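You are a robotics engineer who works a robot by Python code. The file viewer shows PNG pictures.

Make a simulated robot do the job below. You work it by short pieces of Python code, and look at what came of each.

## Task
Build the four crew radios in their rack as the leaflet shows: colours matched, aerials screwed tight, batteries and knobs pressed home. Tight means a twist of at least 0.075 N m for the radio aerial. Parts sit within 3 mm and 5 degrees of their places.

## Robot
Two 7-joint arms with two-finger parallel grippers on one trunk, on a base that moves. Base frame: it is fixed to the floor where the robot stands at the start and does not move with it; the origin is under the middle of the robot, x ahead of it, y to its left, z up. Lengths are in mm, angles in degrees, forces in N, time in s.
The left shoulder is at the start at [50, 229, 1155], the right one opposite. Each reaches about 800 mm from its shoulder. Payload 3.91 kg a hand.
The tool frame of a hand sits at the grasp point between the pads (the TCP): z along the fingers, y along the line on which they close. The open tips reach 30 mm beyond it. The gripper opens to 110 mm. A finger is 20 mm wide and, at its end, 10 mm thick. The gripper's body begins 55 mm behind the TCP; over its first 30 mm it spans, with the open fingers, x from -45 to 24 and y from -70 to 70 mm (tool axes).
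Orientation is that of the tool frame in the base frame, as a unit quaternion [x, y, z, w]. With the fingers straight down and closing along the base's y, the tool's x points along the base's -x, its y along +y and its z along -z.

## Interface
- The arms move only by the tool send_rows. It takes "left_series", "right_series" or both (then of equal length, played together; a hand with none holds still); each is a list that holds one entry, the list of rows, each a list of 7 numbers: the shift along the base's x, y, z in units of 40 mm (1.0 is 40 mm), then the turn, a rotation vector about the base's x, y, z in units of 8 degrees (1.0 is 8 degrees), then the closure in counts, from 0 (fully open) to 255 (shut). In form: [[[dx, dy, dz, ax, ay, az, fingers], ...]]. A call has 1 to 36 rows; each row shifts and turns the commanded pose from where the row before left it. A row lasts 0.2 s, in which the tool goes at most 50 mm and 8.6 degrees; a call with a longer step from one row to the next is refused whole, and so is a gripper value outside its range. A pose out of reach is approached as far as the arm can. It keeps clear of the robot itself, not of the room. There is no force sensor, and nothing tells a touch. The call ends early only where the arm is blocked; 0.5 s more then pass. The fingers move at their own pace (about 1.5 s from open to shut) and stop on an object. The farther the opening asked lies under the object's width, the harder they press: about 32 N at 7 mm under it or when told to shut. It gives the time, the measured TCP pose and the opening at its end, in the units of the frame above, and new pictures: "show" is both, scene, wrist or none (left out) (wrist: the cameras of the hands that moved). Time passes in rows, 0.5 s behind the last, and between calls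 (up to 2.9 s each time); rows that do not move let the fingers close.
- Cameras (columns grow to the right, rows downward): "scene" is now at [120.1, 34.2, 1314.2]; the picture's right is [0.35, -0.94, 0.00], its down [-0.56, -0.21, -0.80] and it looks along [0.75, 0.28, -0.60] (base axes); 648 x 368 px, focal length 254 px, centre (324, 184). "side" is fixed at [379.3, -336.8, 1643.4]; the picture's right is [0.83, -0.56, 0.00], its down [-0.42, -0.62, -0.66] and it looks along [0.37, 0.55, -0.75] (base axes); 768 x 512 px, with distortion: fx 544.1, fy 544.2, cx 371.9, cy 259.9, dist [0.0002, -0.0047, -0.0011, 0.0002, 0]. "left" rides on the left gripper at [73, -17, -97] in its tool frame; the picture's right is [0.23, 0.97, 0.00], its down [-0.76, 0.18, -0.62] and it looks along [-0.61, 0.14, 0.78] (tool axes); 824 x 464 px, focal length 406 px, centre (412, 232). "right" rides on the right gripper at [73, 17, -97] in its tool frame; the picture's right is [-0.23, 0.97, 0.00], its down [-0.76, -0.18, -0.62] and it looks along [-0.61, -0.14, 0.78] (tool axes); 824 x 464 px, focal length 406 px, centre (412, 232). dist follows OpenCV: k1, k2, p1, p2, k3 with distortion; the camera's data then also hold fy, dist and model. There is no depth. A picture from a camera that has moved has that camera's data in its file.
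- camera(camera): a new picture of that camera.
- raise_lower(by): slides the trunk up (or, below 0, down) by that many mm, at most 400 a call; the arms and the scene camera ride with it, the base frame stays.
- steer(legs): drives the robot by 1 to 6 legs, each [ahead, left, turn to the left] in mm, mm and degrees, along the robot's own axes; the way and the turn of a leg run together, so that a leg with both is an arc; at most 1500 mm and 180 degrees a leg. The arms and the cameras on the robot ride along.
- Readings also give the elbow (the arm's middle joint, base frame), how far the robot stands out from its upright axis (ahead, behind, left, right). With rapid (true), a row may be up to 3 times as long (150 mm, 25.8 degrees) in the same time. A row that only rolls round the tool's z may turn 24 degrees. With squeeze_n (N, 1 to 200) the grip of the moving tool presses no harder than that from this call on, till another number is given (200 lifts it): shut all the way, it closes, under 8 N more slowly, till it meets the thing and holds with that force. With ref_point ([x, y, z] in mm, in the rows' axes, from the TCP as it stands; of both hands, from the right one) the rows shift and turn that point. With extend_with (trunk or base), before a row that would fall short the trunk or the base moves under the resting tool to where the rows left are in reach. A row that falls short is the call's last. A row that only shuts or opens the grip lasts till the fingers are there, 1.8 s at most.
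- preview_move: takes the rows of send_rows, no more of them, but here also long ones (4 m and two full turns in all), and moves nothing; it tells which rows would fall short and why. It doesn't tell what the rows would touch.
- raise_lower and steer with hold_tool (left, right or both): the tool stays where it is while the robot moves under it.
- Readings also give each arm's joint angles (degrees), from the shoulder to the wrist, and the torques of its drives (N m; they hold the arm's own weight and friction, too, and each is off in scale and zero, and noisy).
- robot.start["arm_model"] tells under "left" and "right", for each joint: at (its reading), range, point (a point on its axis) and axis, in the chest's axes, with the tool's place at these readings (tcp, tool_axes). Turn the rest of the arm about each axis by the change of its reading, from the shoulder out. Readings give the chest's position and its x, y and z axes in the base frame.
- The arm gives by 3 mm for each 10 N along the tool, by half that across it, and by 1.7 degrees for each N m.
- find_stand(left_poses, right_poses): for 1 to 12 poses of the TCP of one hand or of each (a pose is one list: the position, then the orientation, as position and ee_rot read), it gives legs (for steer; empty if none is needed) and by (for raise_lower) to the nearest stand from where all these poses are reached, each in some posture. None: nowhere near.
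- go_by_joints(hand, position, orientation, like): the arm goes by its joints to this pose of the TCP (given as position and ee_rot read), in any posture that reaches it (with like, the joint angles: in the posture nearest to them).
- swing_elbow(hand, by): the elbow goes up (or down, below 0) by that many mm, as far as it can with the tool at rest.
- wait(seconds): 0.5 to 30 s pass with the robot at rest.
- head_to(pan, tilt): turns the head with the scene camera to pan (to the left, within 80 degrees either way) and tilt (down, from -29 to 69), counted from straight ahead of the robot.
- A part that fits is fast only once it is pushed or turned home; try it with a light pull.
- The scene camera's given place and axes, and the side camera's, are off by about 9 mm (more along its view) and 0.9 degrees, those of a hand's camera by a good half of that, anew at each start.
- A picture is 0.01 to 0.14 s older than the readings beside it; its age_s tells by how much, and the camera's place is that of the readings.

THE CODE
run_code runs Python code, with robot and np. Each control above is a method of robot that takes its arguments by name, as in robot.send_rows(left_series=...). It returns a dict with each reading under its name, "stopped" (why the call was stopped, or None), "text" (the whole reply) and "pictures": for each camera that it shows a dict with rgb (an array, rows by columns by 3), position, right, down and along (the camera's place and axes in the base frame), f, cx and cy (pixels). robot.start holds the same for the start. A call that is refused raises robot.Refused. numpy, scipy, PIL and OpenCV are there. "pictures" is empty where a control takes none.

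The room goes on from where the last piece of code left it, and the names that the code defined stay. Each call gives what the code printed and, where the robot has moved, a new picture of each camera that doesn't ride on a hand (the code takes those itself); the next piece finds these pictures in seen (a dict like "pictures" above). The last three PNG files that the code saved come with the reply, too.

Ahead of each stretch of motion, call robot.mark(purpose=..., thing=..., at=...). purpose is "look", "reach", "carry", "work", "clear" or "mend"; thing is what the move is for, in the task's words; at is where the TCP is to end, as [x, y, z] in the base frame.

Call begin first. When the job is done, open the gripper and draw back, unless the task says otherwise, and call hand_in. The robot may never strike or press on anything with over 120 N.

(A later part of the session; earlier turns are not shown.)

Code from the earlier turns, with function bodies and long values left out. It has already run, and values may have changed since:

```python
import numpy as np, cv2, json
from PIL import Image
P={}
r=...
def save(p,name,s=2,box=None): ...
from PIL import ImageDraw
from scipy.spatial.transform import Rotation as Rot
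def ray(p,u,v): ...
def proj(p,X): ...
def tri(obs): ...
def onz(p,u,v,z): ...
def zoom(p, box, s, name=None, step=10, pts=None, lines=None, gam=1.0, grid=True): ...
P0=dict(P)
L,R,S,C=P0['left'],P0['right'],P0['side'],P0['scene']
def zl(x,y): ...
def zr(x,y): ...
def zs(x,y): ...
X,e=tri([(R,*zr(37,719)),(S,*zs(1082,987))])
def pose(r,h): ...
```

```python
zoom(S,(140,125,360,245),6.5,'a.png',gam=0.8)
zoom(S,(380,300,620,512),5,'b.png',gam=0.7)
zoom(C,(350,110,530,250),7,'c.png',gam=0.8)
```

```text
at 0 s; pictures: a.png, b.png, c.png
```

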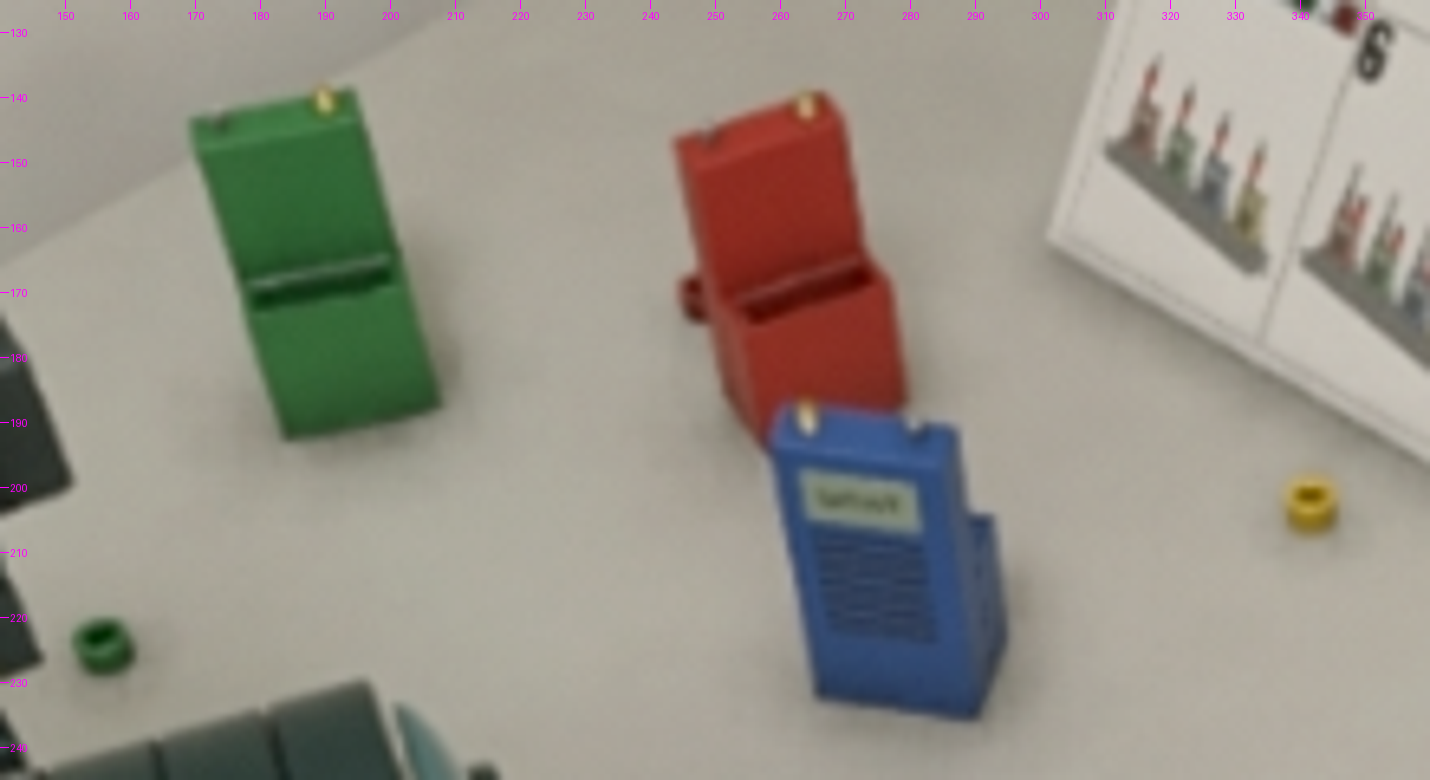

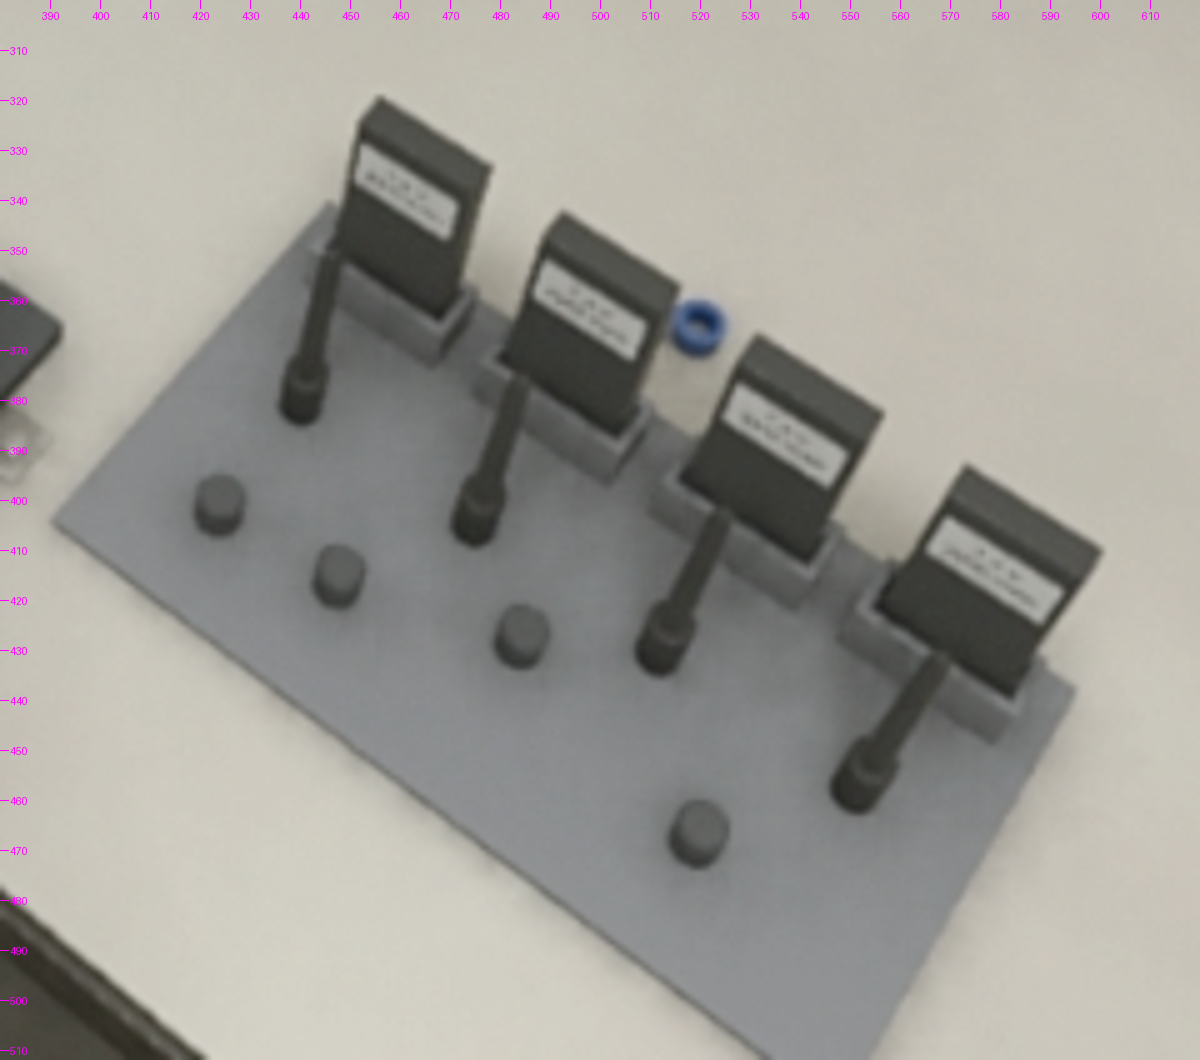

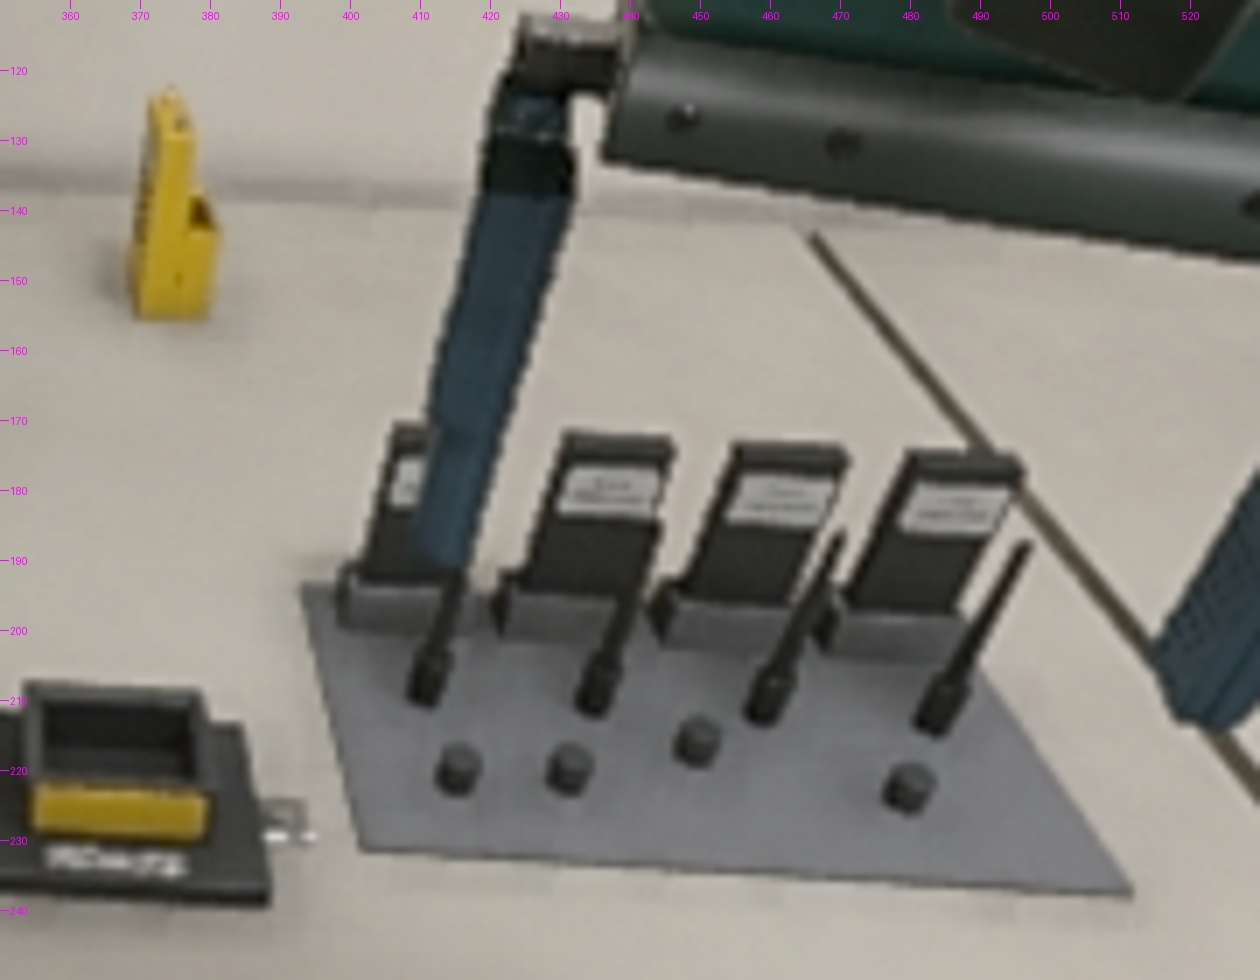

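```python
from scipy.optimize import least_squares
def orth(M):
    U,s,Vt=np.linalg.svd(M); return U@Vt
MOUNT={'left':(np.array([72.7,-16.9,-97.]),orth(np.array([[0.2281,0.9736,0.0],[-0.7612,0.1783,-0.6235],[-0.6070,0.1422,0.7818]]).T)),
       'right':(np.array([72.7,16.9,-97.]),orth(np.array([[-0.2281,0.9736,0.0],[-0.7612,-0.1783,-0.6235],[-0.6070,-0.1422,0.7818]]).T))}
def camR(p): return orth(np.array([p['right'],p['down'],p['along']],float).T)
def toolof(p,h):
    mt,mR=MOUNT[h]; Rt=camR(p)@mR.T; return np.array(p['position'])-Rt@mt,Rt
CAL={c:np.zeros(6) for c in('left','right','scene','side')}
def corr(p,d):
    Rc=camR(p); q=dict(p); q['position']=np.array(p['position'])+Rc@d[:3]
    Rn=Rc@Rot.from_rotvec(np.radians(d[3:6])).as_matrix(); q['right'],q['down'],q['along']=Rn.T
    return q
V={'L0':('left',L),'R0':('right',R),'S0':('side',S),'C0':('scene',C)}
OBS=[]
def add(v,box0,s,d):
    for n,(x,y) in d.items(): OBS.append((v,n,x/s+box0[0],y/s+box0[1]))
add('C0',(140,130),5.5,dict(rFL=(577,465),rFR=(722,470),rBL=(605,394),rBR=(741,399),gFL=(775,477),gFR=(917,483),gBL=(793,403),gBR=(928,409),bFL=(973,487),bFR=(1118,493),bBL=(982,414),bBR=(1120,420),yFL=(1177,501),yFR=(1325,507),yBL=(1173,424),yBR=(1313,431),pFLb=(527,550),pFRb=(1367,603),
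   Gb1=(198,340),Gb2=(283,296),Gbr=(176,122),Bb1=(617,329),Bb2=(708,306),Bbr=(598,147),Rbr=(464,50),ringG=(163,467),ringR=(397,207),Rb1=(490,251),Rb2=(547,208),lfR=(1125,162),lfL=(557,131)))
add('L0',(220,120),4.5,dict(gFL=(910,283),gFR=(608,300),gBL=(918,470),gBR=(641,487),rFL=(1327,263),rFR=(1020,280),rBL=(1307,452),rBR=(1023,467),bFL=(519,304),bFR=(202,322),bBL=(540,490),bBR=(264,506),yBL=(165,510),pFLb=(1393,100)))
add('L0',(440,130),3.8,dict(Gb1=(1022,396),Gb2=(890,499),Gbr=(1179,773),Bb1=(306,500),Bb2=(168,559),Bbr=(368,791),ringG=(1026,134),ringY=(110,811),Rb2=(482,714)))
add('S0',(210,240),6,dict(gFL=(229,335),gFR=(386,449),gBL=(355,235),gBR=(516,343),rFR=(173,281),rBL=(155,79),rBR=(302,186),bFL=(449,497),bFR=(620,623),bBL=(575,393),bBR=(750,510),yFL=(691,680),yFR=(877,815),yBL=(819,563),yBR=(1005,691),pFRb=(895,985)))
add('S0',(140,125),6.5,dict(Gb1=(284,441),Gb2=(441,407),Gbr=(324,101),Bb1=(815,698),Bb2=(979,719),Bbr=(807,417),Rbr=(806,106),ringG=(103,646),ringY=(1311,504),Rb2=(908,403),lfL=(1046,243),ringR=(704,298)))
add('R0',(470,20),4,dict(gFL=(1299,226),gFR=(972,362),gBL=(1295,415),gBR=(990,534),bFL=(862,409),bBL=(887,577),yFR=(238,674),yBR=(297,811),pFRb=(117,587)))
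add('R0',(290,190),6,dict(mFL=(1138,61),mFR=(76,526),mBL=(1397,537),k1=(1035,277),k2=(867,362),k3=(698,501),k4=(396,557),a1s=(1141,468),a2s=(871,572),a3s=(623,667)))
add('S0',(380,300),5,dict(mFL=(52,521),mBL=(329,201),mBR=(1076,690),k1=(220,505),k2=(339,577),k3=(522,636),k4=(699,834),a1s=(307,374),a2s=(483,494),a3s=(669,622),a4s=(871,761),a3t=(724,513),a4t=(941,659),a1t=(333,256),a2t=(519,381),
    b1BL=(379,96),b2BL=(562,211),b2BR=(681,286),b3BL=(757,333),b3BR=(885,412),b4BL=(966,464),b4BR=(1103,550)))
add('C0',(350,110),7,dict(mFL=(360,849),mFR=(1133,893),mBL=(302,585),k1=(458,770),k2=(569,770),k3=(697,742),k4=(909,788),a1s=(432,660),a2s=(602,669),a3s=(776,678),a4s=(948,690),a3t=(840,533),a4t=(1026,543),
    b1BL=(394,423),b2BL=(566,431),b2BR=(670,436),b3BL=(736,441),b3BR=(843,446),b4BL=(908,451),b4BR=(1018,455),Ybr=(170,96)))
OBS.append(('S0','lfR',437.8,240.6)); OBS.append(('S0','Ybr',513.5,202))
FING=[('L0',1,-1,247.5,123.5),('L0',1,1,568,189),('L0',-1,1,546,229),('R0',1,-1,237,171),('R0',-1,-1,262,214),('R0',1,1,565.3,103)]
names=sorted({o[1] for o in OBS}); cams=list(CAL)
X0={n:tri([(V[v][1],u,w) for v,m,u,w in OBS if m==n])[0] for n in names if sum(o[1]==n for o in OBS)>1}
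names=list(X0)
def res(x):
    cal={c:x[6*i:6*i+6] for i,c in enumerate(cams)}; w,zt,ztop,ztab=x[24:28]
    pts=dict(zip(names,x[28:].reshape(-1,3))); cv={v:corr(p,cal[c]) for v,(c,p) in V.items()}
    out=[]
    for v,n,u,vv in OBS:
        if n in pts: out+=list((proj(cv[v],pts[n])-[u,vv])/0.5)
    for v,sx,sy,u,vv in FING:
        t,Rt=toolof(V[v][1],V[v][0]); out+=list((proj(cv[v],t+Rt@[sx*w,sy*55,zt])-[u,vv])/1.5)
    for c in cams:
        s=(3,3,4,.3,.3,.3) if c in('left','right') else (5,5,8,.5,.5,.5); out+=list(cal[c]/s)
    out+=[(w-9)/2,(zt-30)/1]
    for n in names:
        if n[0] in 'rgby' and n[1:] in('FL','FR','BL','BR'): out.append((pts[n][2]-ztop)/0.2)
        if n in('pFLb','pFRb','Gb1','Gb2','Bb1','Bb2','Rb1','Rb2'): out.append((pts[n][2]-ztab)/0.3)
        if n[0]=='m': out.append((pts[n][2]-ztab-2)/0.5)
    return np.array(out)
x0=np.r_[np.zeros(24),9,30,830,800,np.concatenate([X0[n] for n in names])]
sol=least_squares(res,x0,loss='soft_l1')
np.set_printoptions(suppress=True,precision=2,linewidth=150)
for i,c in enumerate(cams): CAL[c]=sol.x[6*i:6*i+6]; print(c,CAL[c])
print(sol.x[24:28],np.sqrt(np.mean(sol.fun**2)))
PT=dict(zip(names,sol.x[28:].reshape(-1,3)))
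for n in names: print(n,PT[n].round(1),end='; ')
no=sum(o[1] in PT for o in OBS); print(sol.fun[2*no:2*no+12]*1.5)
```

```text
left [-0.28 -3.1   3.33 -0.09  0.14  0.36]
right [ 5.06  3.01  7.67  0.24 -0.08 -0.51]
scene [-7.78  2.5   9.56  0.67  0.74 -0.54]
side [ 4.25 -3.89 -3.43  0.24  0.71 -0.34]
[  9.32  29.67 817.04 774.02] 0.7402317737236814
Bb1 [681.6 501.8 774. ]; Bb2 [722.9 461.8 774. ]; Bbr [695.3 500.5 896. ]; Gb1 [578.9 731.  774. ]; Gb2 [633.7 716.3 774. ]; Gbr [631.  747.5 895.6]; Rb2 [781.2 622.9 774. ]; Rbr [772.7 655.4 892.3]; Ybr [1106.   183.6  894.5]; a1s [768.9 -11.  801.8]; a2s [788.6 -81.2 803.2]; a3s [ 808.  -150.5  804.4]; a3t [ 809.5 -150.9  879.4]; a4s [ 830.1 -220.3  800.6]; a4t [ 829.2 -221.1  879.5]; b1BL [820.8  27.7 883. ]; b2BL [840.7 -42.9 883.9]; b2BR [853.7 -85.8 883.3]; b3BL [ 861.7 -112.3  883. ]; b3BR [ 874.5 -155.5  883.2]; b4BL [ 882.6 -182.1  882.2]; b4BR [ 894.3 -225.7  883.5]; bBL [643.8 245.9 817. ]; bBR [665.1 175.2 817. ]; bFL [588.7 230.1 817. ]; bFR [609.7 159.4 817.1]; gBL [615.3 342.5 817.1]; gBR [636.3 271.9 817. ]; gFL [560.7 326.4 817. ]; gFR [581.2 255.6 817. ]; k1 [718.2 -28.  785.8]; k2 [735.4 -71.7 785.9]; k3 [ 772.6 -122.5  785.8]; k4 [ 774.4 -203.9  786.5]; lfL [871.1 677.5 775.2]; lfR [988.5 266.7 774.9]; mBL [834.2  51.8 776. ]; mFL [669.4   3.6 775.9]; mFR [ 755.2 -286.7  776. ]; pFLb [506.4 440.3 774. ]; pFRb [625.1  34.4 774. ]; rBL [587.6 440.2 817. ]; rBR [608.5 369.1 817. ]; rFL [532.6 423.3 817. ]; rFR [554.  352.5 817. ]; ringG [485.7 659.3 776.4]; ringR [744.8 721.5 773.6]; ringY [874.4 486.9 778.7]; yBL [672.8 149.2 817. ]; yBR [693.1  78.3 817. ]; yFL [617.3 131.9 817. ]; yFR [637.6  62.8 817. ]; [ 0.73  0.06 -0.22 -0.26 -0.48 -0.06  0.4   0.45 -0.51  0.26  0.19 -0.31]
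at 0 s; pictures: none, as the robot has not moved
```

```python
def avg(c,n=6):
    ps=[robot.camera(camera=c)['pictures'][c] for i in range(n)]
    q=dict(ps[-1]); q['rgb']=np.mean([p['rgb'] for p in ps],0).round().astype(np.uint8); q['all']=[p['position'] for p in ps]; return q
Sa=avg('side',16)
src=np.float32([[290+238/5,30+55/5],[290+1022/5,30+388/5],[290+740/5,30+1052/5],[290+55/5,30+660/5]])-0.5
dst=np.float32([[0,0],[1500,0],[1500,1150],[0,1150]])
H=cv2.getPerspectiveTransform(src,dst)
im=cv2.warpPerspective(Sa['rgb'],H,(1500,1150),flags=cv2.INTER_LANCZOS4).astype(float)
bl=cv2.GaussianBlur(im,(0,0),8); im=np.clip((im+1.0*(im-bl))*1.2,0,255).astype(np.uint8)
Image.fromarray(im).save('a.png')
Sc=corr(S,CAL['side']); Cc=corr(C,CAL['scene']); Lc=corr(L,CAL['left'])
YAW=16.3
def uv(X): 
    c,s=np.cos(np.radians(YAW)),np.sin(np.radians(YAW)); X=np.asarray(X); return np.array([X[0]*c+X[1]*s,-X[0]*s+X[1]*c,*X[2:]])
def xy(U):
    c,s=np.cos(np.radians(YAW)),np.sin(np.radians(YAW)); return np.array([U[0]*c-U[1]*s,U[0]*s+U[1]*c,*U[2:]],float)
for n,p,u,v in [('edgeL',Cc,68,243),('edgeR',Cc,575,277),('back',Cc,464,142),('backL',Cc,182,139),('edge2',Lc,400,73),('ringB',Sc,519.8,365.5),('Yb1',Cc,369.7,155.7),('Yb2',Cc,379.8,155.7)]:
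    print(n,uv(onz(p,u,v,775)))
print(uv(tri([(Sc,494.4,107.6),(Cc,349.3,80.8)])[0]))
print('leg',uv(onz(Cc,180,352,0)),uv(onz(corr(R,CAL['right']),335,82,0)))
```

```text
edgeL [527.32 701.36 775.  ]
edgeR [ 529.31 -575.23  775.  ]
back [1232.85 -571.35  775.  ]
backL [1133.18  716.78  775.  ]
edge2 [523.86 139.01 775.  ]
ringB [ 857.8 -320.2  775. ]
Yb1 [1063.79 -125.97  775.  ]
Yb2 [1067.88 -168.16  775.  ]
[1171.87  -22.55 1042.34]
leg [558.49 671.84  -0.  ] [ 568.14 -517.26    0.  ]
at 0 s; pictures: a.png
```

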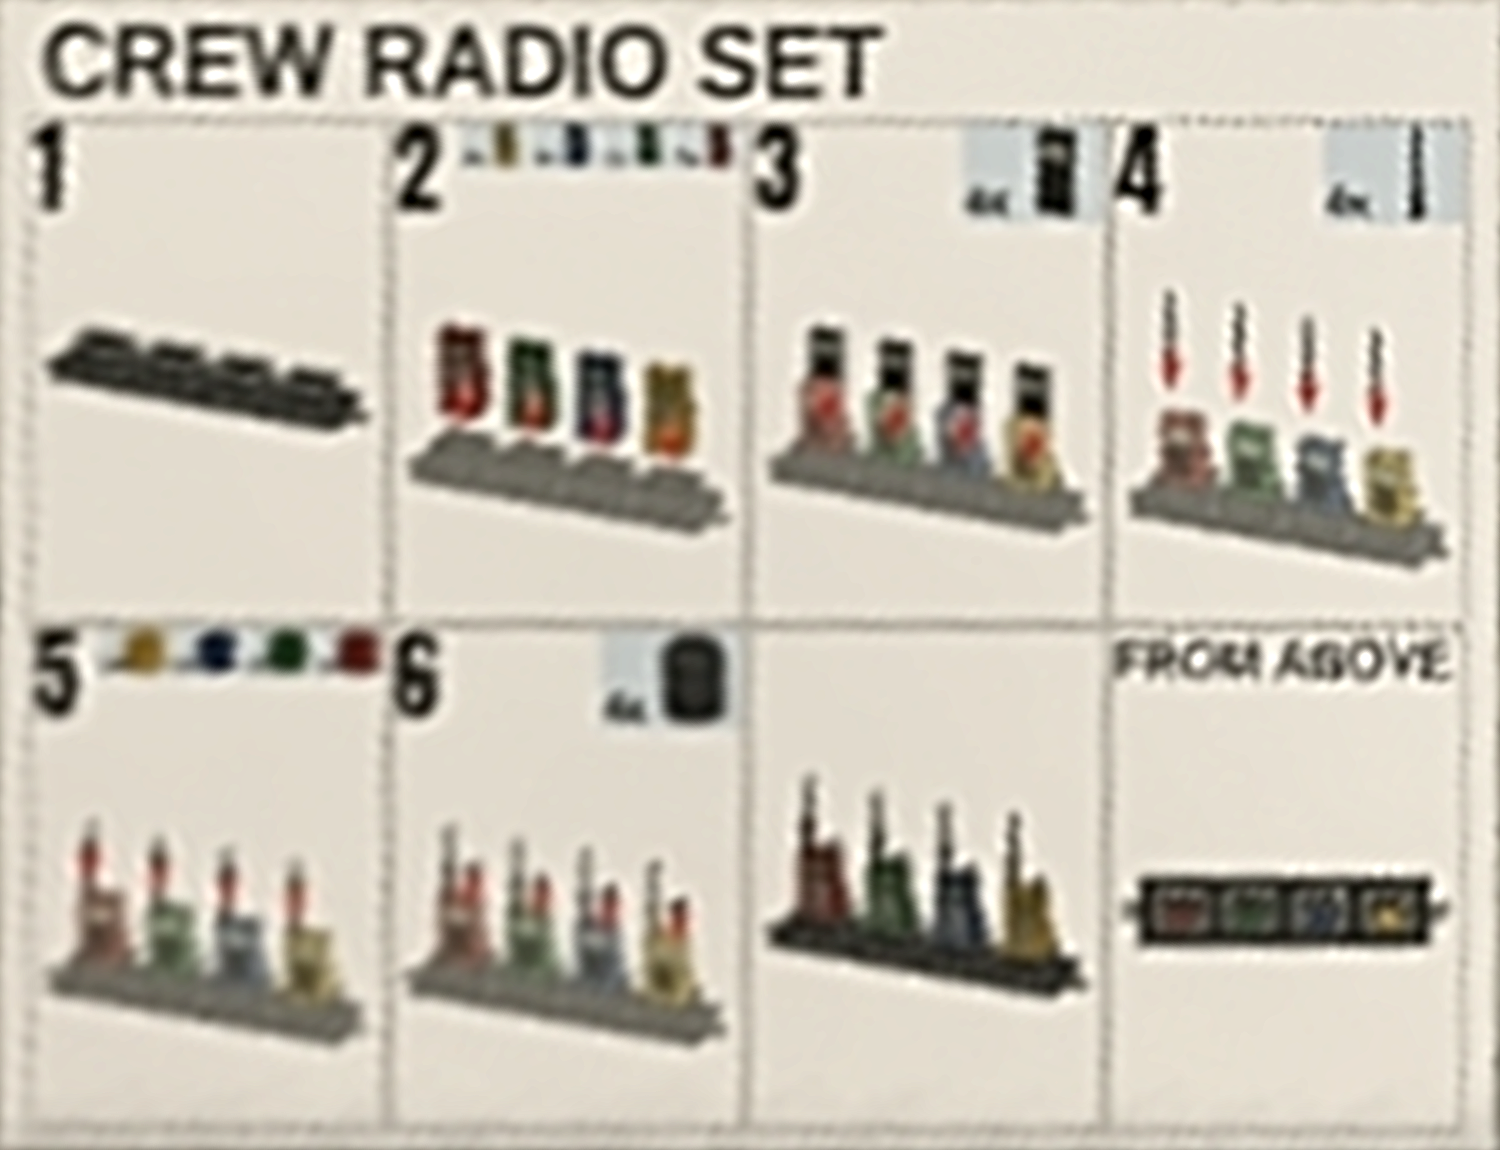

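```python
print('wall floor',[uv(onz(Cc,u,v,0)) for u,v in [(148,364),(200,272)]], 'skirt L',uv(onz(Lc,657,50,0)))
AM=robot.start['arm_model']
def rotm(a,th):
    K=np.array([[0,-a[2],a[1]],[a[2],0,-a[0]],[-a[1],a[0],0]]); return np.eye(3)+np.sin(th)*K+(1-np.cos(th))*K@K
AX={h:np.array(AM[h]['axis'])/np.linalg.norm(AM[h]['axis'],axis=1)[:,None] for h in AM}
def fk(h,q):
    m=AM[h]; Rr=np.eye(3); t=np.zeros(3); pts=[];axs=[]
    for i in range(7):
        a=AX[h][i]; p=np.array(m['point'][i]); pts.append(Rr@p+t); axs.append(Rr@a)
        Ri=rotm(a,np.radians(q[i]-m['at'][i])); t=Rr@(p-Ri@p)+t; Rr=Rr@Ri
    return Rr@np.array(m['tcp'])+t, Rr@orth(np.array(m['tool_axes']).T), np.array(pts), np.array(axs)
def ik(h,p,Rt,q0,it=80):
    rg=np.array(AM[h]['range']); q=np.clip(np.array(q0,float),rg[:,0]+1,rg[:,1]-1); mid=rg.mean(1); half=(rg[:,1]-rg[:,0])/2
    for k in range(it):
        t,Rr,pts,axs=fk(h,q)
        e=np.r_[p-t,200*Rot.from_matrix(Rt@Rr.T).as_rotvec()]
        J=np.vstack([np.cross(axs,t-pts).T,200*axs.T])
        Jp=J.T@np.linalg.inv(J@J.T+50*np.eye(6))
        z=-((q-mid)/half)**5*0.3*(k<it-15)
        dq=Jp@e+(np.eye(7)-Jp@J)@z; dq*=min(1,0.3/np.abs(dq).max())
        q=np.clip(q+np.degrees(dq),rg[:,0],rg[:,1])
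    t,Rr,pts,axs=fk(h,q); err=np.linalg.norm(np.r_[p-t,200*Rot.from_matrix(Rt@Rr.T).as_rotvec()])
    return q,err,np.minimum(q-rg[:,0],rg[:,1]-q).min(),pts[3]
RD=np.diag([-1.,1,-1])
def Rz(a): return rotm([0,0,1],np.radians(a))
def Ry(a): return rotm([0,1,0],np.radians(a))
def Rx(a): return rotm([1,0,0],np.radians(a))
def ori(yaw,tilt=0): return Rz(yaw)@Ry(-tilt)@RD   # tilt: fingers point forward (along yaw)
def chk(base,lst):
    for n,h,U,yaw,tilt in lst:
        q,e,m,el=ik(h,np.array(U,float)-base,ori(yaw,tilt),AM[h]['at'])
        print(f'{n:8s}{h:6s} err {e:5.1f} margin {m:4.0f} q',q.round(0),'elbow',(el+base).round(0))
lst=[('blue','left',(820,276,890),30,0),('blueP','left',(648,19,900),0,0),('green','left',(800,555,890),-121,0),('green2','left',(800,555,890),59,0),('greenP','left',(648,119,900),0,0),('red','left',(925,410,890),-110,0),('red2','left',(925,410,890),-20,0),('redP','left',(648,220,900),0,0),('redP2','left',(648,220,900),90,0),
('yel','right',(1090,-140,880),0,40),('yelP','right',(648,-83,890),90,40),('bat4','right',(790,-445,890),0,0),('bat4b','right',(790,-445,890),90,0),('batP','right',(670,220,970),0,0),('batPb','right',(670,220,970),90,0),('aerP','right',(648,238,1020),0,0),('knob','right',(648,202,930),-90,0),('ringY','left',(976,222,808),0,0),('ringR','left',(918,483,808),0,0),('ringG','left',(652,496,808),0,0),('ringB','right',(860,-320,808),0,0),('ringYP','left',(648,-65,1030),0,0)]
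for b in ([340,100,1155],[300,100,1200]):
    print(b); chk(np.array(b,float),lst)
```

```text
wall floor [array([503.01, 786.16,   0.  ]), array([967.07, 772.59,   0.  ])] skirt L [743.77 828.22   0.  ]
[340, 100, 1155]
blue    left   err   0.0 margin   35 q [ 86.  40. -97.  96. -94.  80. -93.] elbow [ 641.  511. 1133.]
blueP   left   err   0.0 margin   23 q [  91.   -0. -103.  104.  -92.   77.  -76.] elbow [ 700.  308. 1156.]
green   left   err 395.8 margin    0 q [  81.   71.  -91.   86.  -92.   80. -172.] elbow [ 510.  615. 1135.]
green2  left   err   0.0 margin   34 q [  76.   70.  -85.   86.  -94.   81. -106.] elbow [ 509.  615. 1126.]
greenP  left   err   0.0 margin   24 q [  91.   19. -104.  120.  -96.   77.  -78.] elbow [ 690.  409. 1157.]
red     left   err 332.3 margin    0 q [  84.   38.  -94.   61.  -90.   81. -172.] elbow [ 644.  506. 1128.]
red2    left   err  18.6 margin    0 q [  84.   38.  -94.   61.  -90.   81. -172.] elbow [ 644.  506. 1127.]
redP    left   err   0.0 margin   13 q [  87.   41. -102.  131. -101.   81.  -88.] elbow [ 637.  516. 1140.]
redP2   left   err   0.0 margin   13 q [  87.   41. -102.  131. -101.   81.    2.] elbow [ 637.  516. 1138.]
yel     right  err   0.0 margin   21 q [  80.   19. -100.   36. -104.   38. -151.] elbow [ 685. -209. 1101.]
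yelP    right  err 201.3 margin    0 q [  19.   72.  -38.  130.  -86.   58. -172.] elbow [ 439. -420. 1058.]
bat4    right  err  31.0 margin    0 q [  75.   73.  -84.   73.  -91.   81. -172.] elbow [ 494. -420. 1130.]
bat4b   right  err 344.8 margin    0 q [  75.   73.  -84.   73.  -92.   81. -172.] elbow [ 494. -421. 1129.]
batP    right  err   0.0 margin   17 q [101.  -6. -99.  93. -79.  80. -82.] elbow [ 691.  -76. 1211.]
batPb   right  err   0.0 margin    1 q [  97.   -6.  -95.   93.  -84.   84. -171.] elbow [ 695.  -78. 1189.]
aerP    right  err   0.0 margin   13 q [109. -10. -96.  92. -71.  80. -81.] elbow [ 676.  -58. 1253.]
knob    right  err   0.0 margin   19 q [  96.   -4. -101.  100.  -86.   78.   13.] elbow [ 697.  -88. 1181.]
ringY   left   err   5.6 margin   10 q [  75.   -2.  -90.   15.  -95.   75. -162.] elbow [ 688.  296. 1074.]
ringR   left   err   0.0 margin    2 q [  74.   40.  -91.   49.  -92.   73. -170.] elbow [ 631.  511. 1084.]
ringG   left   err   0.0 margin   26 q [  42.   86.  -72.  118. -108.   65. -145.] elbow [ 421.  637. 1129.]
ringB   right  err   0.0 margin    6 q [  72.   54.  -90.   67.  -94.   72. -166.] elbow [ 579. -368. 1093.]
ringYP  left   err   0.0 margin    9 q [110. -14. -95.  85. -69.  82. -83.] elbow [ 668.  233. 1256.]
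[300, 100, 1200]
blue    left   err   0.0 margin   38 q [  80.   34.  -96.   82.  -97.   77. -101.] elbow [ 615.  484. 1150.]
blueP   left   err   0.0 margin   23 q [  83.    0. -103.   94.  -98.   77.  -84.] elbow [ 657.  312. 1159.]
green   left   err 411.3 margin    0 q [  77.   61.  -94.   72.  -91.   74. -172.] elbow [ 513.  591. 1162.]
green2  left   err   0.0 margin   38 q [  73.   61.  -86.   72.  -94.   77. -110.] elbow [ 510.  591. 1151.]
greenP  left   err   0.0 margin   34 q [  84.   19. -104.  110. -102.   77.  -86.] elbow [ 647.  411. 1162.]
red     left   err 374.0 margin    0 q [  79.   26.  -92.   36.  -90.   78. -172.] elbow [ 632.  446. 1144.]
red2    left   err  60.9 margin    0 q [  79.   25.  -92.   36.  -90.   78. -172.] elbow [ 633.  444. 1143.]
redP    left   err   0.0 margin   23 q [  80.   39. -102.  121. -106.   79.  -96.] elbow [ 598.  510. 1153.]
redP2   left   err   0.0 margin   23 q [  79.   39. -101.  121. -106.   80.   -6.] elbow [ 597.  510. 1150.]
yel     right  err 107.4 margin    0 q [  72.   -3.  -93.    2.  -78.   31. -172.] elbow [ 643.  -93. 1103.]
yelP    right  err 222.3 margin    0 q [  23.   64.  -45.  118.  -88.   60. -172.] elbow [ 422. -401. 1067.]
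bat4    right  err  48.2 margin    0 q [  72.   63.  -86.   57.  -91.   76. -172.] elbow [ 502. -396. 1153.]
bat4b   right  err 361.9 margin    0 q [  72.   63.  -86.   57.  -91.   76. -172.] elbow [ 502. -396. 1153.]
batP    right  err   0.0 margin   17 q [  93.   -6. -100.   85.  -86.   80.  -89.] elbow [ 656.  -76. 1211.]
batPb   right  err  23.6 margin    0 q [  91.   -6.  -98.   85.  -89.   82. -172.] elbow [ 656.  -78. 1200.]
aerP    right  err   0.0 margin   14 q [101.  -9. -98.  86. -79.  81. -86.] elbow [ 648.  -60. 1253.]
knob    right  err   0.0 margin   20 q [  87.   -3. -102.   92.  -93.   78.    6.] elbow [ 658.  -92. 1181.]
ringY   left   err  58.7 margin   12 q [  70.    0.  -88.   19.  -99.   71. -160.] elbow [ 642.  310. 1096.]
ringR   left   err  74.9 margin    0 q [  70.   16.  -87.    4.  -89.   71. -172.] elbow [ 635.  396. 1097.]
ringG   left   err   0.0 margin   26 q [  51.   76.  -84.  106. -109.   62. -146.] elbow [ 423.  626. 1143.]
ringB   right  err  16.3 margin    0 q [  68.   41.  -89.   44.  -92.   69. -172.] elbow [ 580. -316. 1108.]
ringYP  left   err   0.0 margin    9 q [101. -14. -97.  80. -77.  82. -88.] elbow [ 640.  233. 1256.]
at 0 s; pictures: none, as the robot has not moved
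```

```python
robot.mark(purpose='look',thing='room for the base at the table',at=[406,277,1106])
r=robot.head_to(pan=0,tilt=62); print(r['text'])
C1=r['pictures']['scene']; zoom(C1,(0,0,648,368),2,'a.png',gam=0.6,step=20)
```

```text
time: 1.3
left_position: [406.2, 277.3, 1106.3]
left_ee_rot: [0.0, 1.0, 0.001, 0.0]
left_finger_gap: 109.8
left_joint angles: [90.4, 58.1, -63.5, 109.1, -80.4, 115.2, -126.8]
left_joint torques: [10.23, 1.11, 5.05, -0.78, 0.2, -0.17, -0.04]
left_elbow: [232.1, 481.5, 1166.6]
right_position: [414.2, -34.0, 1139.8]
right_ee_rot: [0.0, 1.0, 0.0, -0.001]
right_finger_gap: 109.8
right_joint angles: [97.4, 16.3, -66.8, 93.0, -80.8, 114.6, -99.8]
right_joint torques: [9.68, 1.21, 3.48, 0.39, -0.07, -0.16, -0.05]
right_elbow: [348.0, -297.6, 1201.1]
trunk travel left (down, up): [-375.0, 128.0]
robot x, y, heading: [3.8, 0.8, -0.0]
stands out: [460.0, 295.0, 553.0, 364.0]
chest position: [0.3, -0.4, 1155.0]
chest axes: [[1.0, 0.0, 0.0], [0.0, 1.0, 0.0], [0.0, 0.0, 1.0]]
head pan, tilt: [0.0, 62.0]
at 1 s; pictures: scene, side, a.png
```

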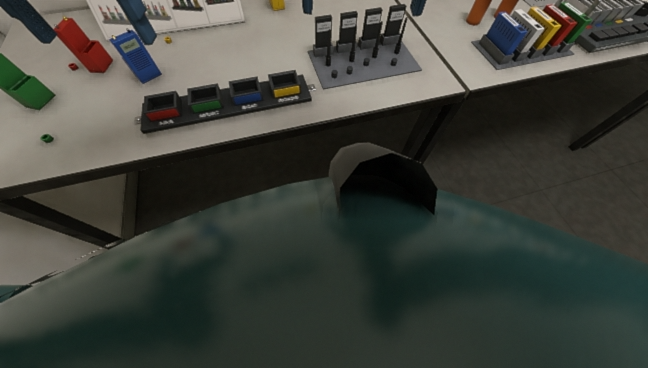

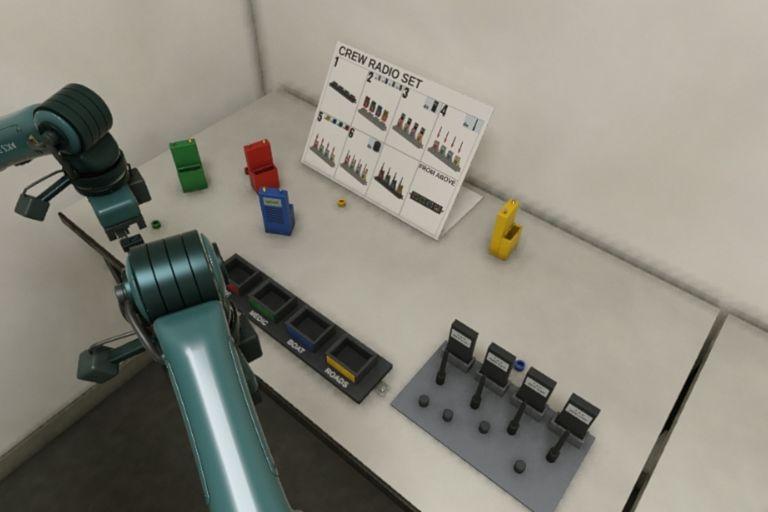

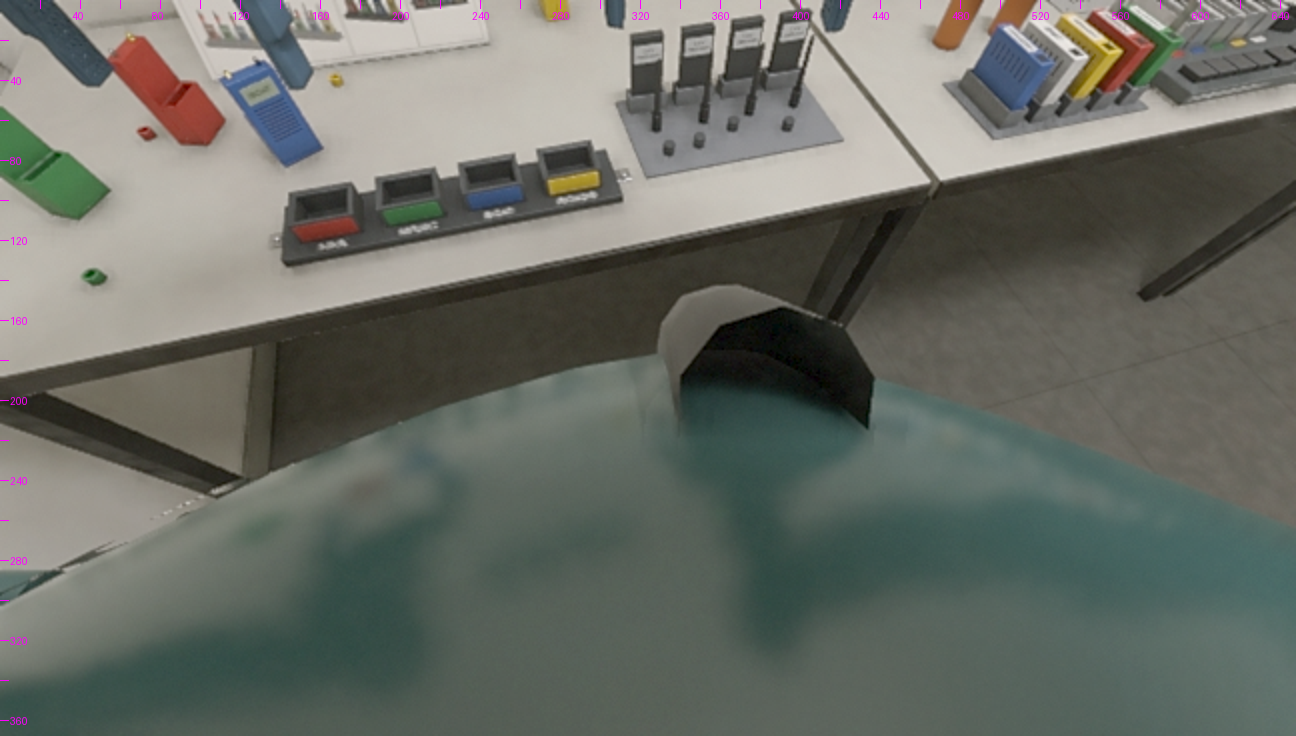

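```python
def quat(Rm): return Rot.from_matrix(Rm).as_quat().tolist()
def W(U,yaw,tilt=0,flip=False):
    Rm=ori(yaw+YAW,tilt)
    if flip: Rm=Rm@Rz(180)
    return xy(U),Rm
def pl(a): return list(map(float,a[0]))+quat(a[1])
print(robot.find_stand(right_poses=[pl(W((1090,-140,880),-90))])['text'])
print(robot.find_stand(left_poses=[pl(W((976,222,808),90)),pl(W((648,19,900),0)),pl(W((800,555,890),60))],right_poses=[pl(W((1090,-140,880),0,40,True)),pl(W((790,-445,890),-180))])['text'])
def chk(base,lst):
    for n,h,U,yaw,tilt,*fl in lst:
        Rm=ori(yaw,tilt)@(Rz(180) if fl else np.eye(3))
        best=None
        for q7 in(-100,100):
            q0=np.array(AM[h]['at']); q0[6]=q7
            o=ik(h,np.array(U,float)-base,Rm,q0)
            if best is None or o[1]<best[1]: best=o
        q,e,m,el=best
        print(f'{n:8s}{h:6s} err {e:5.1f} margin {m:4.0f} q',q.round(0),'elbow',(el+base).round(0))
lst=[('green','left',(800,555,890),59,0),('greenP','left',(648,119,900),180,0),('red','left',(925,410,890),70,0),('redP','left',(648,220,900),180,0),
('yel','right',(1090,-140,880),0,40,1),('yel','right',(1080,-140,890),0,45,1),('yelP','right',(648,-83,890),90,45,1),('yelP','right',(648,-83,950),90,45,1),('bat4','right',(790,-445,890),-180,0),('batP','right',(670,220,990),-180,0),('aerP','right',(648,238,1020),60,0),('aerP','right',(648,238,1020),-260,0),('ringY','left',(976,222,808),90,0),('ringY','left',(976,222,808),0,10,1),('ringR','left',(918,483,808),90,0)]
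chk(np.array([340,100,1155.]),lst)
```

```text
legs: [[300.0, 75.0, 0.0], [0.0, 0.0, 90.0]]
by: -100.0
legs: [[375.0, 75.0, 0.0], [0.0, 0.0, 15.0]]
by: -100.0
green   left   err   0.0 margin   34 q [  76.   70.  -85.   86.  -94.   81. -106.] elbow [ 509.  615. 1126.]
greenP  left   err   0.0 margin   24 q [  91.   19. -104.  120.  -96.   78.  102.] elbow [ 690.  410. 1154.]
red     left   err   0.0 margin   34 q [ 84.  38. -94.  61. -91.  81. -87.] elbow [ 644.  506. 1126.]
redP    left   err   0.0 margin   13 q [  87.   41. -101.  131. -101.   82.   92.] elbow [ 637.  517. 1137.]
yel     right  err   0.0 margin   34 q [  78.   19.  -93.   36. -109.   40.   28.] elbow [ 683. -210. 1093.]
yel     right  err   0.0 margin   44 q [  79.   25.  -96.   49. -120.   37.   42.] elbow [ 673. -243. 1099.]
yelP    right  err   0.0 margin   16 q [ 37.  78. -62. 128. -74.  47. -59.] elbow [ 446. -429. 1096.]
yelP    right  err   0.0 margin   11 q [ 45.  82. -58. 133. -69.  53. -54.] elbow [ 441. -433. 1118.]
bat4    right  err   0.0 margin   34 q [ 73.  73. -81.  73. -92.  81.  -1.] elbow [ 494. -420. 1127.]
batP    right  err   0.0 margin   17 q [105.  -6. -99.  93. -75.  79.  97.] elbow [ 686.  -76. 1232.]
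aerP    right  err   0.0 margin   14 q [ 106.   -9.  -93.   92.  -75.   84. -140.] elbow [ 682.  -60. 1236.]
aerP    right  err   0.0 margin    6 q [ 136.  -17. -117.   92.  -38.   58.  162.] elbow [ 598.  -19. 1357.]
ringY   left   err   5.1 margin    0 q [ 75.  -9. -88.   2. -95.  75. -79.] elbow [ 683.  261. 1076.]
ringY   left   err   0.0 margin   33 q [  75.   10.  -93.   41. -101.   67.   34.] elbow [ 688.  361. 1074.]
ringR   left   err   0.0 margin   41 q [ 73.  40. -89.  49. -94.  74. -80.] elbow [ 631.  511. 1081.]
at 1 s; pictures: scene, side
```

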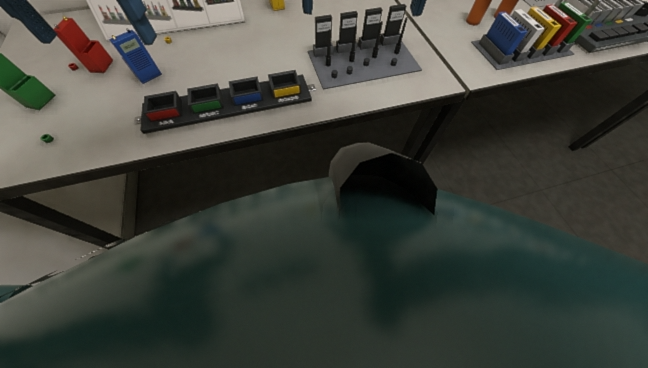

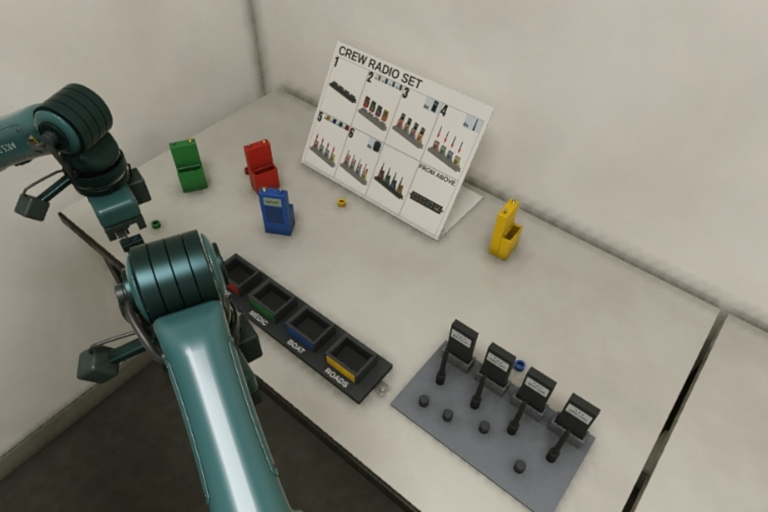

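```python
def leg_to(r,target,head):
    x,y,h=r['robot x, y, heading']; th=np.radians(head-h)
    d=Rz(-h)[:2,:2]@(np.array(target[:2])-[x,y]); d=Rz(-np.degrees(th)/2)[:2,:2]@d/np.sinc(th/2/np.pi)
    return [float(d[0]),float(d[1]),float(head-h)]
robot.mark(purpose='reach',thing='crew radios: stand at the rack',at=[605,585,1106])
lg=leg_to(r,xy((250,100)),YAW); print(lg)
r=robot.steer(legs=[lg]); print(r['text'])
def snap(c,name,n=1):
    p=robot.camera(camera=c)['pictures'][c] if n==1 else avg(c,n)
    V[name]=(c,p); RS[name]=r; return p
RS={}
L1=snap('left','L1',3); R1=snap('right','R1',3)
save(L1,'a.png',1.5); save(R1,'b.png',1.5)
```

```text
[230.1990351290462, 134.63165498767503, 16.3]
time: 3.5
left_position: [522.8, 542.1, 1105.4]
left_ee_rot: [-0.14, 0.99, 0.0, 0.0]
left_finger_gap: 109.8
left_joint angles: [90.4, 58.2, -63.5, 109.1, -80.4, 115.2, -126.8]
left_joint torques: [10.47, 0.52, 5.06, -0.89, 0.22, -0.13, -0.07]
left_elbow: [294.3, 690.1, 1164.1]
right_position: [616.8, 242.7, 1139.0]
right_ee_rot: [-0.139, 0.99, 0.0, 0.0]
right_finger_gap: 109.8
right_joint angles: [97.4, 16.3, -66.8, 93.0, -80.8, 114.6, -99.8]
right_joint torques: [9.26, 1.52, 3.64, 0.14, -0.04, -0.15, -0.02]
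right_elbow: [624.6, -27.1, 1199.7]
trunk travel left (down, up): [-375.0, 128.0]
robot x, y, heading: [208.1, 159.3, 15.9]
stands out: [460.0, 295.0, 553.0, 363.0]
chest position: [207.5, 161.9, 1155.2]
chest axes: [[0.961, 0.2764, -0.0003], [-0.2764, 0.961, -0.0003], [0.0002, 0.0003, 1.0]]
head pan, tilt: [0.0, 62.0]
at 3 s; pictures: scene, side, a.png, b.png
```

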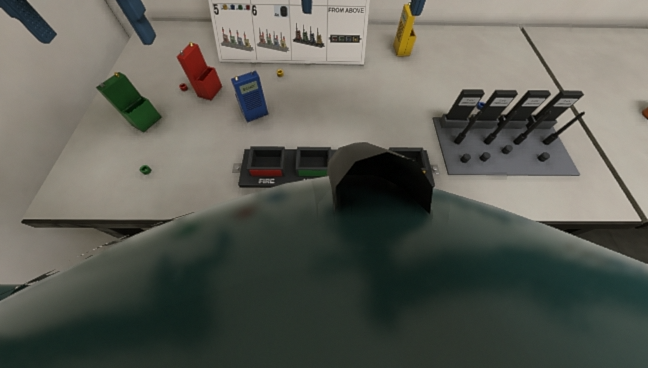

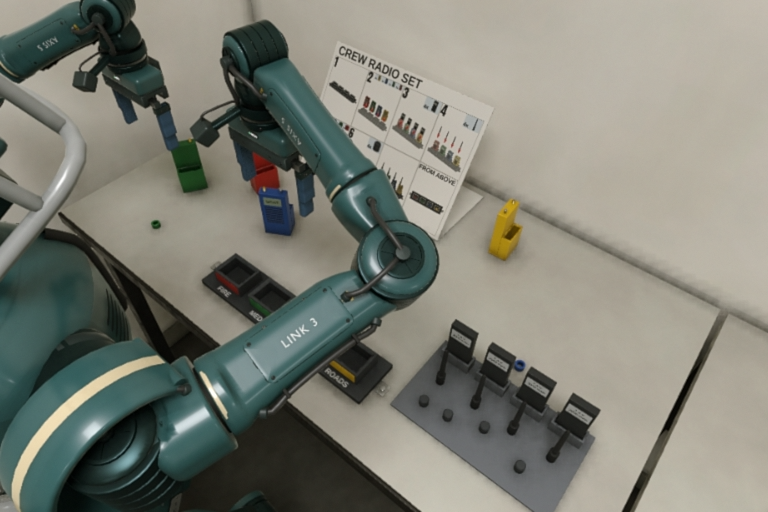

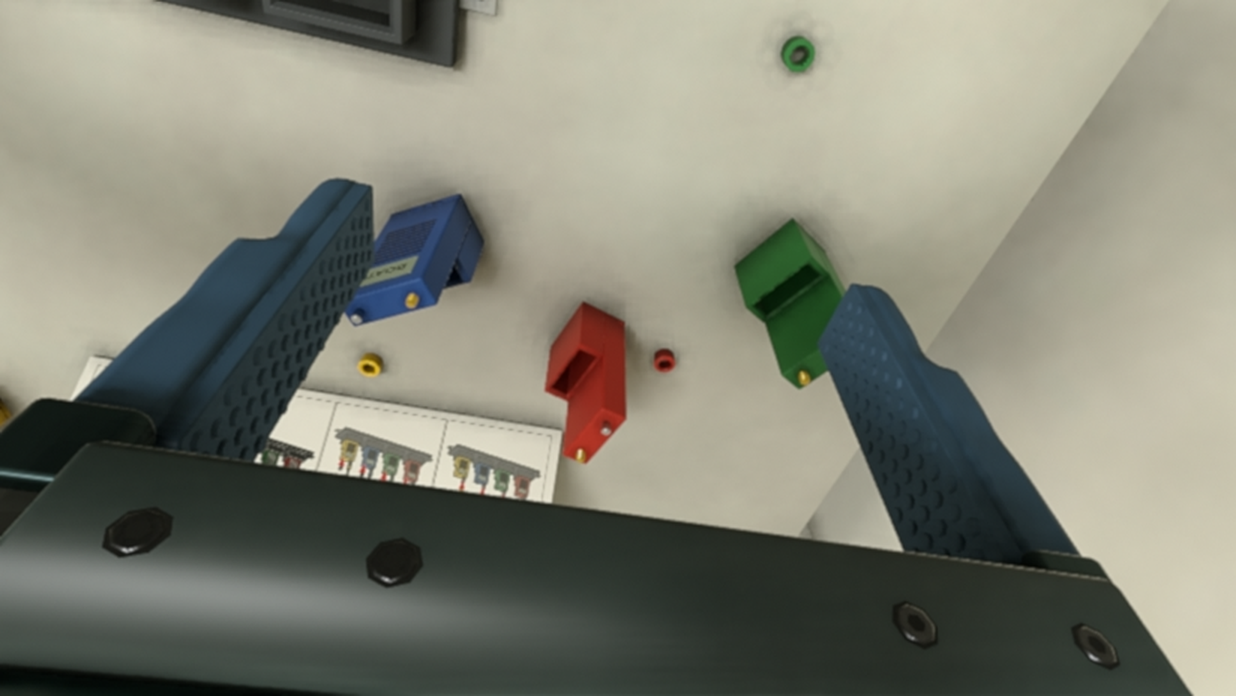

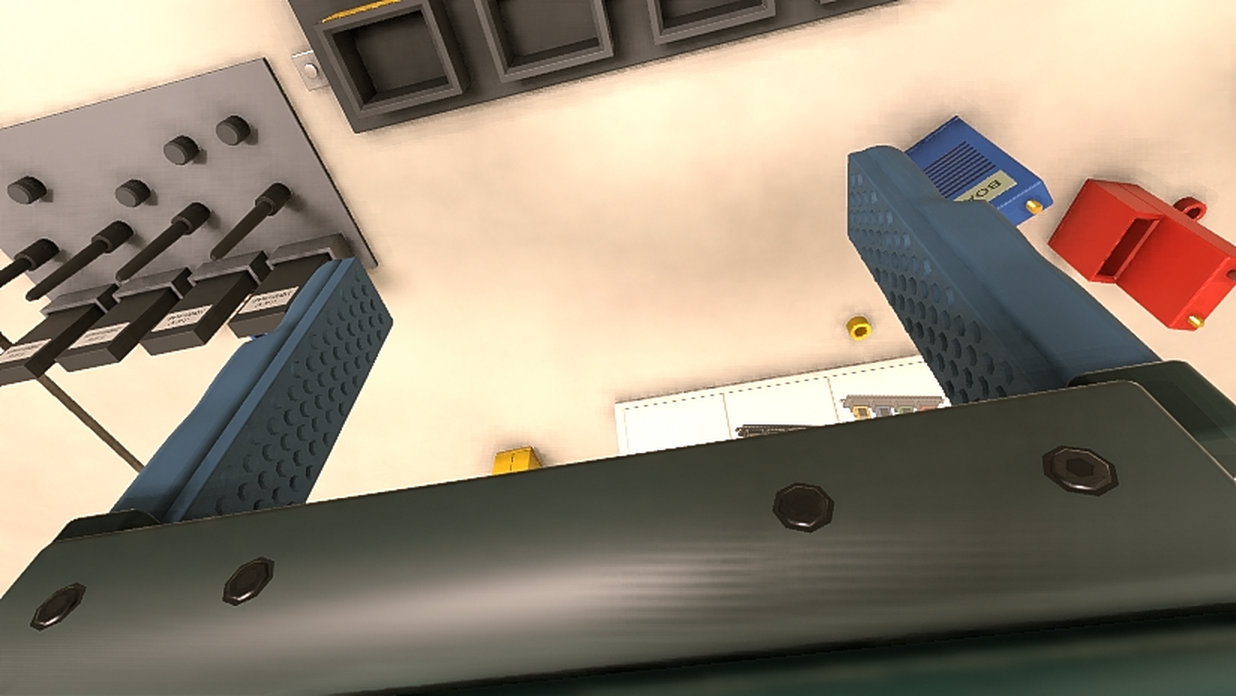

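```python
V['C2']=('scene',r['pictures']['scene']); V['C1']=('scene',C1); V['S1']=('side',avg('side',6)); V['S0']=('side',Sa)
r=robot.steer(legs=[[100,0,0]]); print(r['text'])
L2=snap('left','L2',3); R2=snap('right','R2',3); V['C3']=('scene',r['pictures']['scene'])
save(L2,'a.png',1.5); save(R2,'b.png',1.5)
for n in('L1','R1','L2','R2'):
    h=V[n][0]; t,Rt=toolof(V[n][1],h); t2,Q=pose(RS[n],h); print(n,t-t2,np.degrees(Rot.from_matrix(Rt@Q.as_matrix().T).as_rotvec()),V[n][1]['all'])
```

```text
time: 4.9
left_position: [618.8, 570.7, 1104.7]
left_ee_rot: [-0.14, 0.99, 0.0, 0.0]
left_finger_gap: 109.8
left_joint angles: [90.4, 58.1, -63.5, 109.1, -80.4, 115.2, -126.8]
left_joint torques: [10.17, 1.15, 5.07, -0.99, 0.19, -0.12, -0.06]
left_elbow: [391.0, 716.0, 1167.1]
right_position: [714.1, 270.8, 1139.2]
right_ee_rot: [-0.141, 0.99, 0.0, 0.0]
right_finger_gap: 109.8
right_joint angles: [97.4, 16.3, -66.9, 93.0, -80.8, 114.6, -99.8]
right_joint torques: [9.79, 1.26, 3.62, 0.33, -0.03, -0.14, -0.01]
right_elbow: [723.3, 0.1, 1200.0]
trunk travel left (down, up): [-375.0, 128.0]
robot x, y, heading: [305.5, 189.3, 15.9]
stands out: [461.0, 295.0, 553.0, 364.0]
chest position: [305.7, 190.3, 1154.7]
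chest axes: [[0.961, 0.2764, -0.0007], [-0.2764, 0.961, 0.0], [0.0006, 0.0002, 1.0]]
head pan, tilt: [0.0, 62.1]
L1 [-1.08 -0.3   0.69] [-0.15  0.1  -0.03] [array([ 456.7,  505.7, 1203.3]), array([ 456.7,  505.7, 1203.3]), array([ 456.7,  505.7, 1203.3])]
R1 [0.47 0.01 2.43] [ 0.01 -0.02  0.1 ] [array([ 542.7,  238.8, 1238.4]), array([ 542.7,  238.8, 1238.4]), array([ 542.7,  238.8, 1238.4])]
L2 [ 0.42 -2.18  0.  ] [-0.06  0.05 -0.08] [array([ 554.1,  532.3, 1201.8]), array([ 554.1,  532.3, 1201.8]), array([ 554.1,  532.3, 1201.8])]
R2 [-0.03  0.4   1.55] [-0.05  0.03 -0.07] [array([ 639.6,  267.3, 1237.8]), array([ 639.6,  267.3, 1237.8]), array([ 639.6,  267.3, 1237.8])]
at 5 s; pictures: scene, side, a.png, b.png
```

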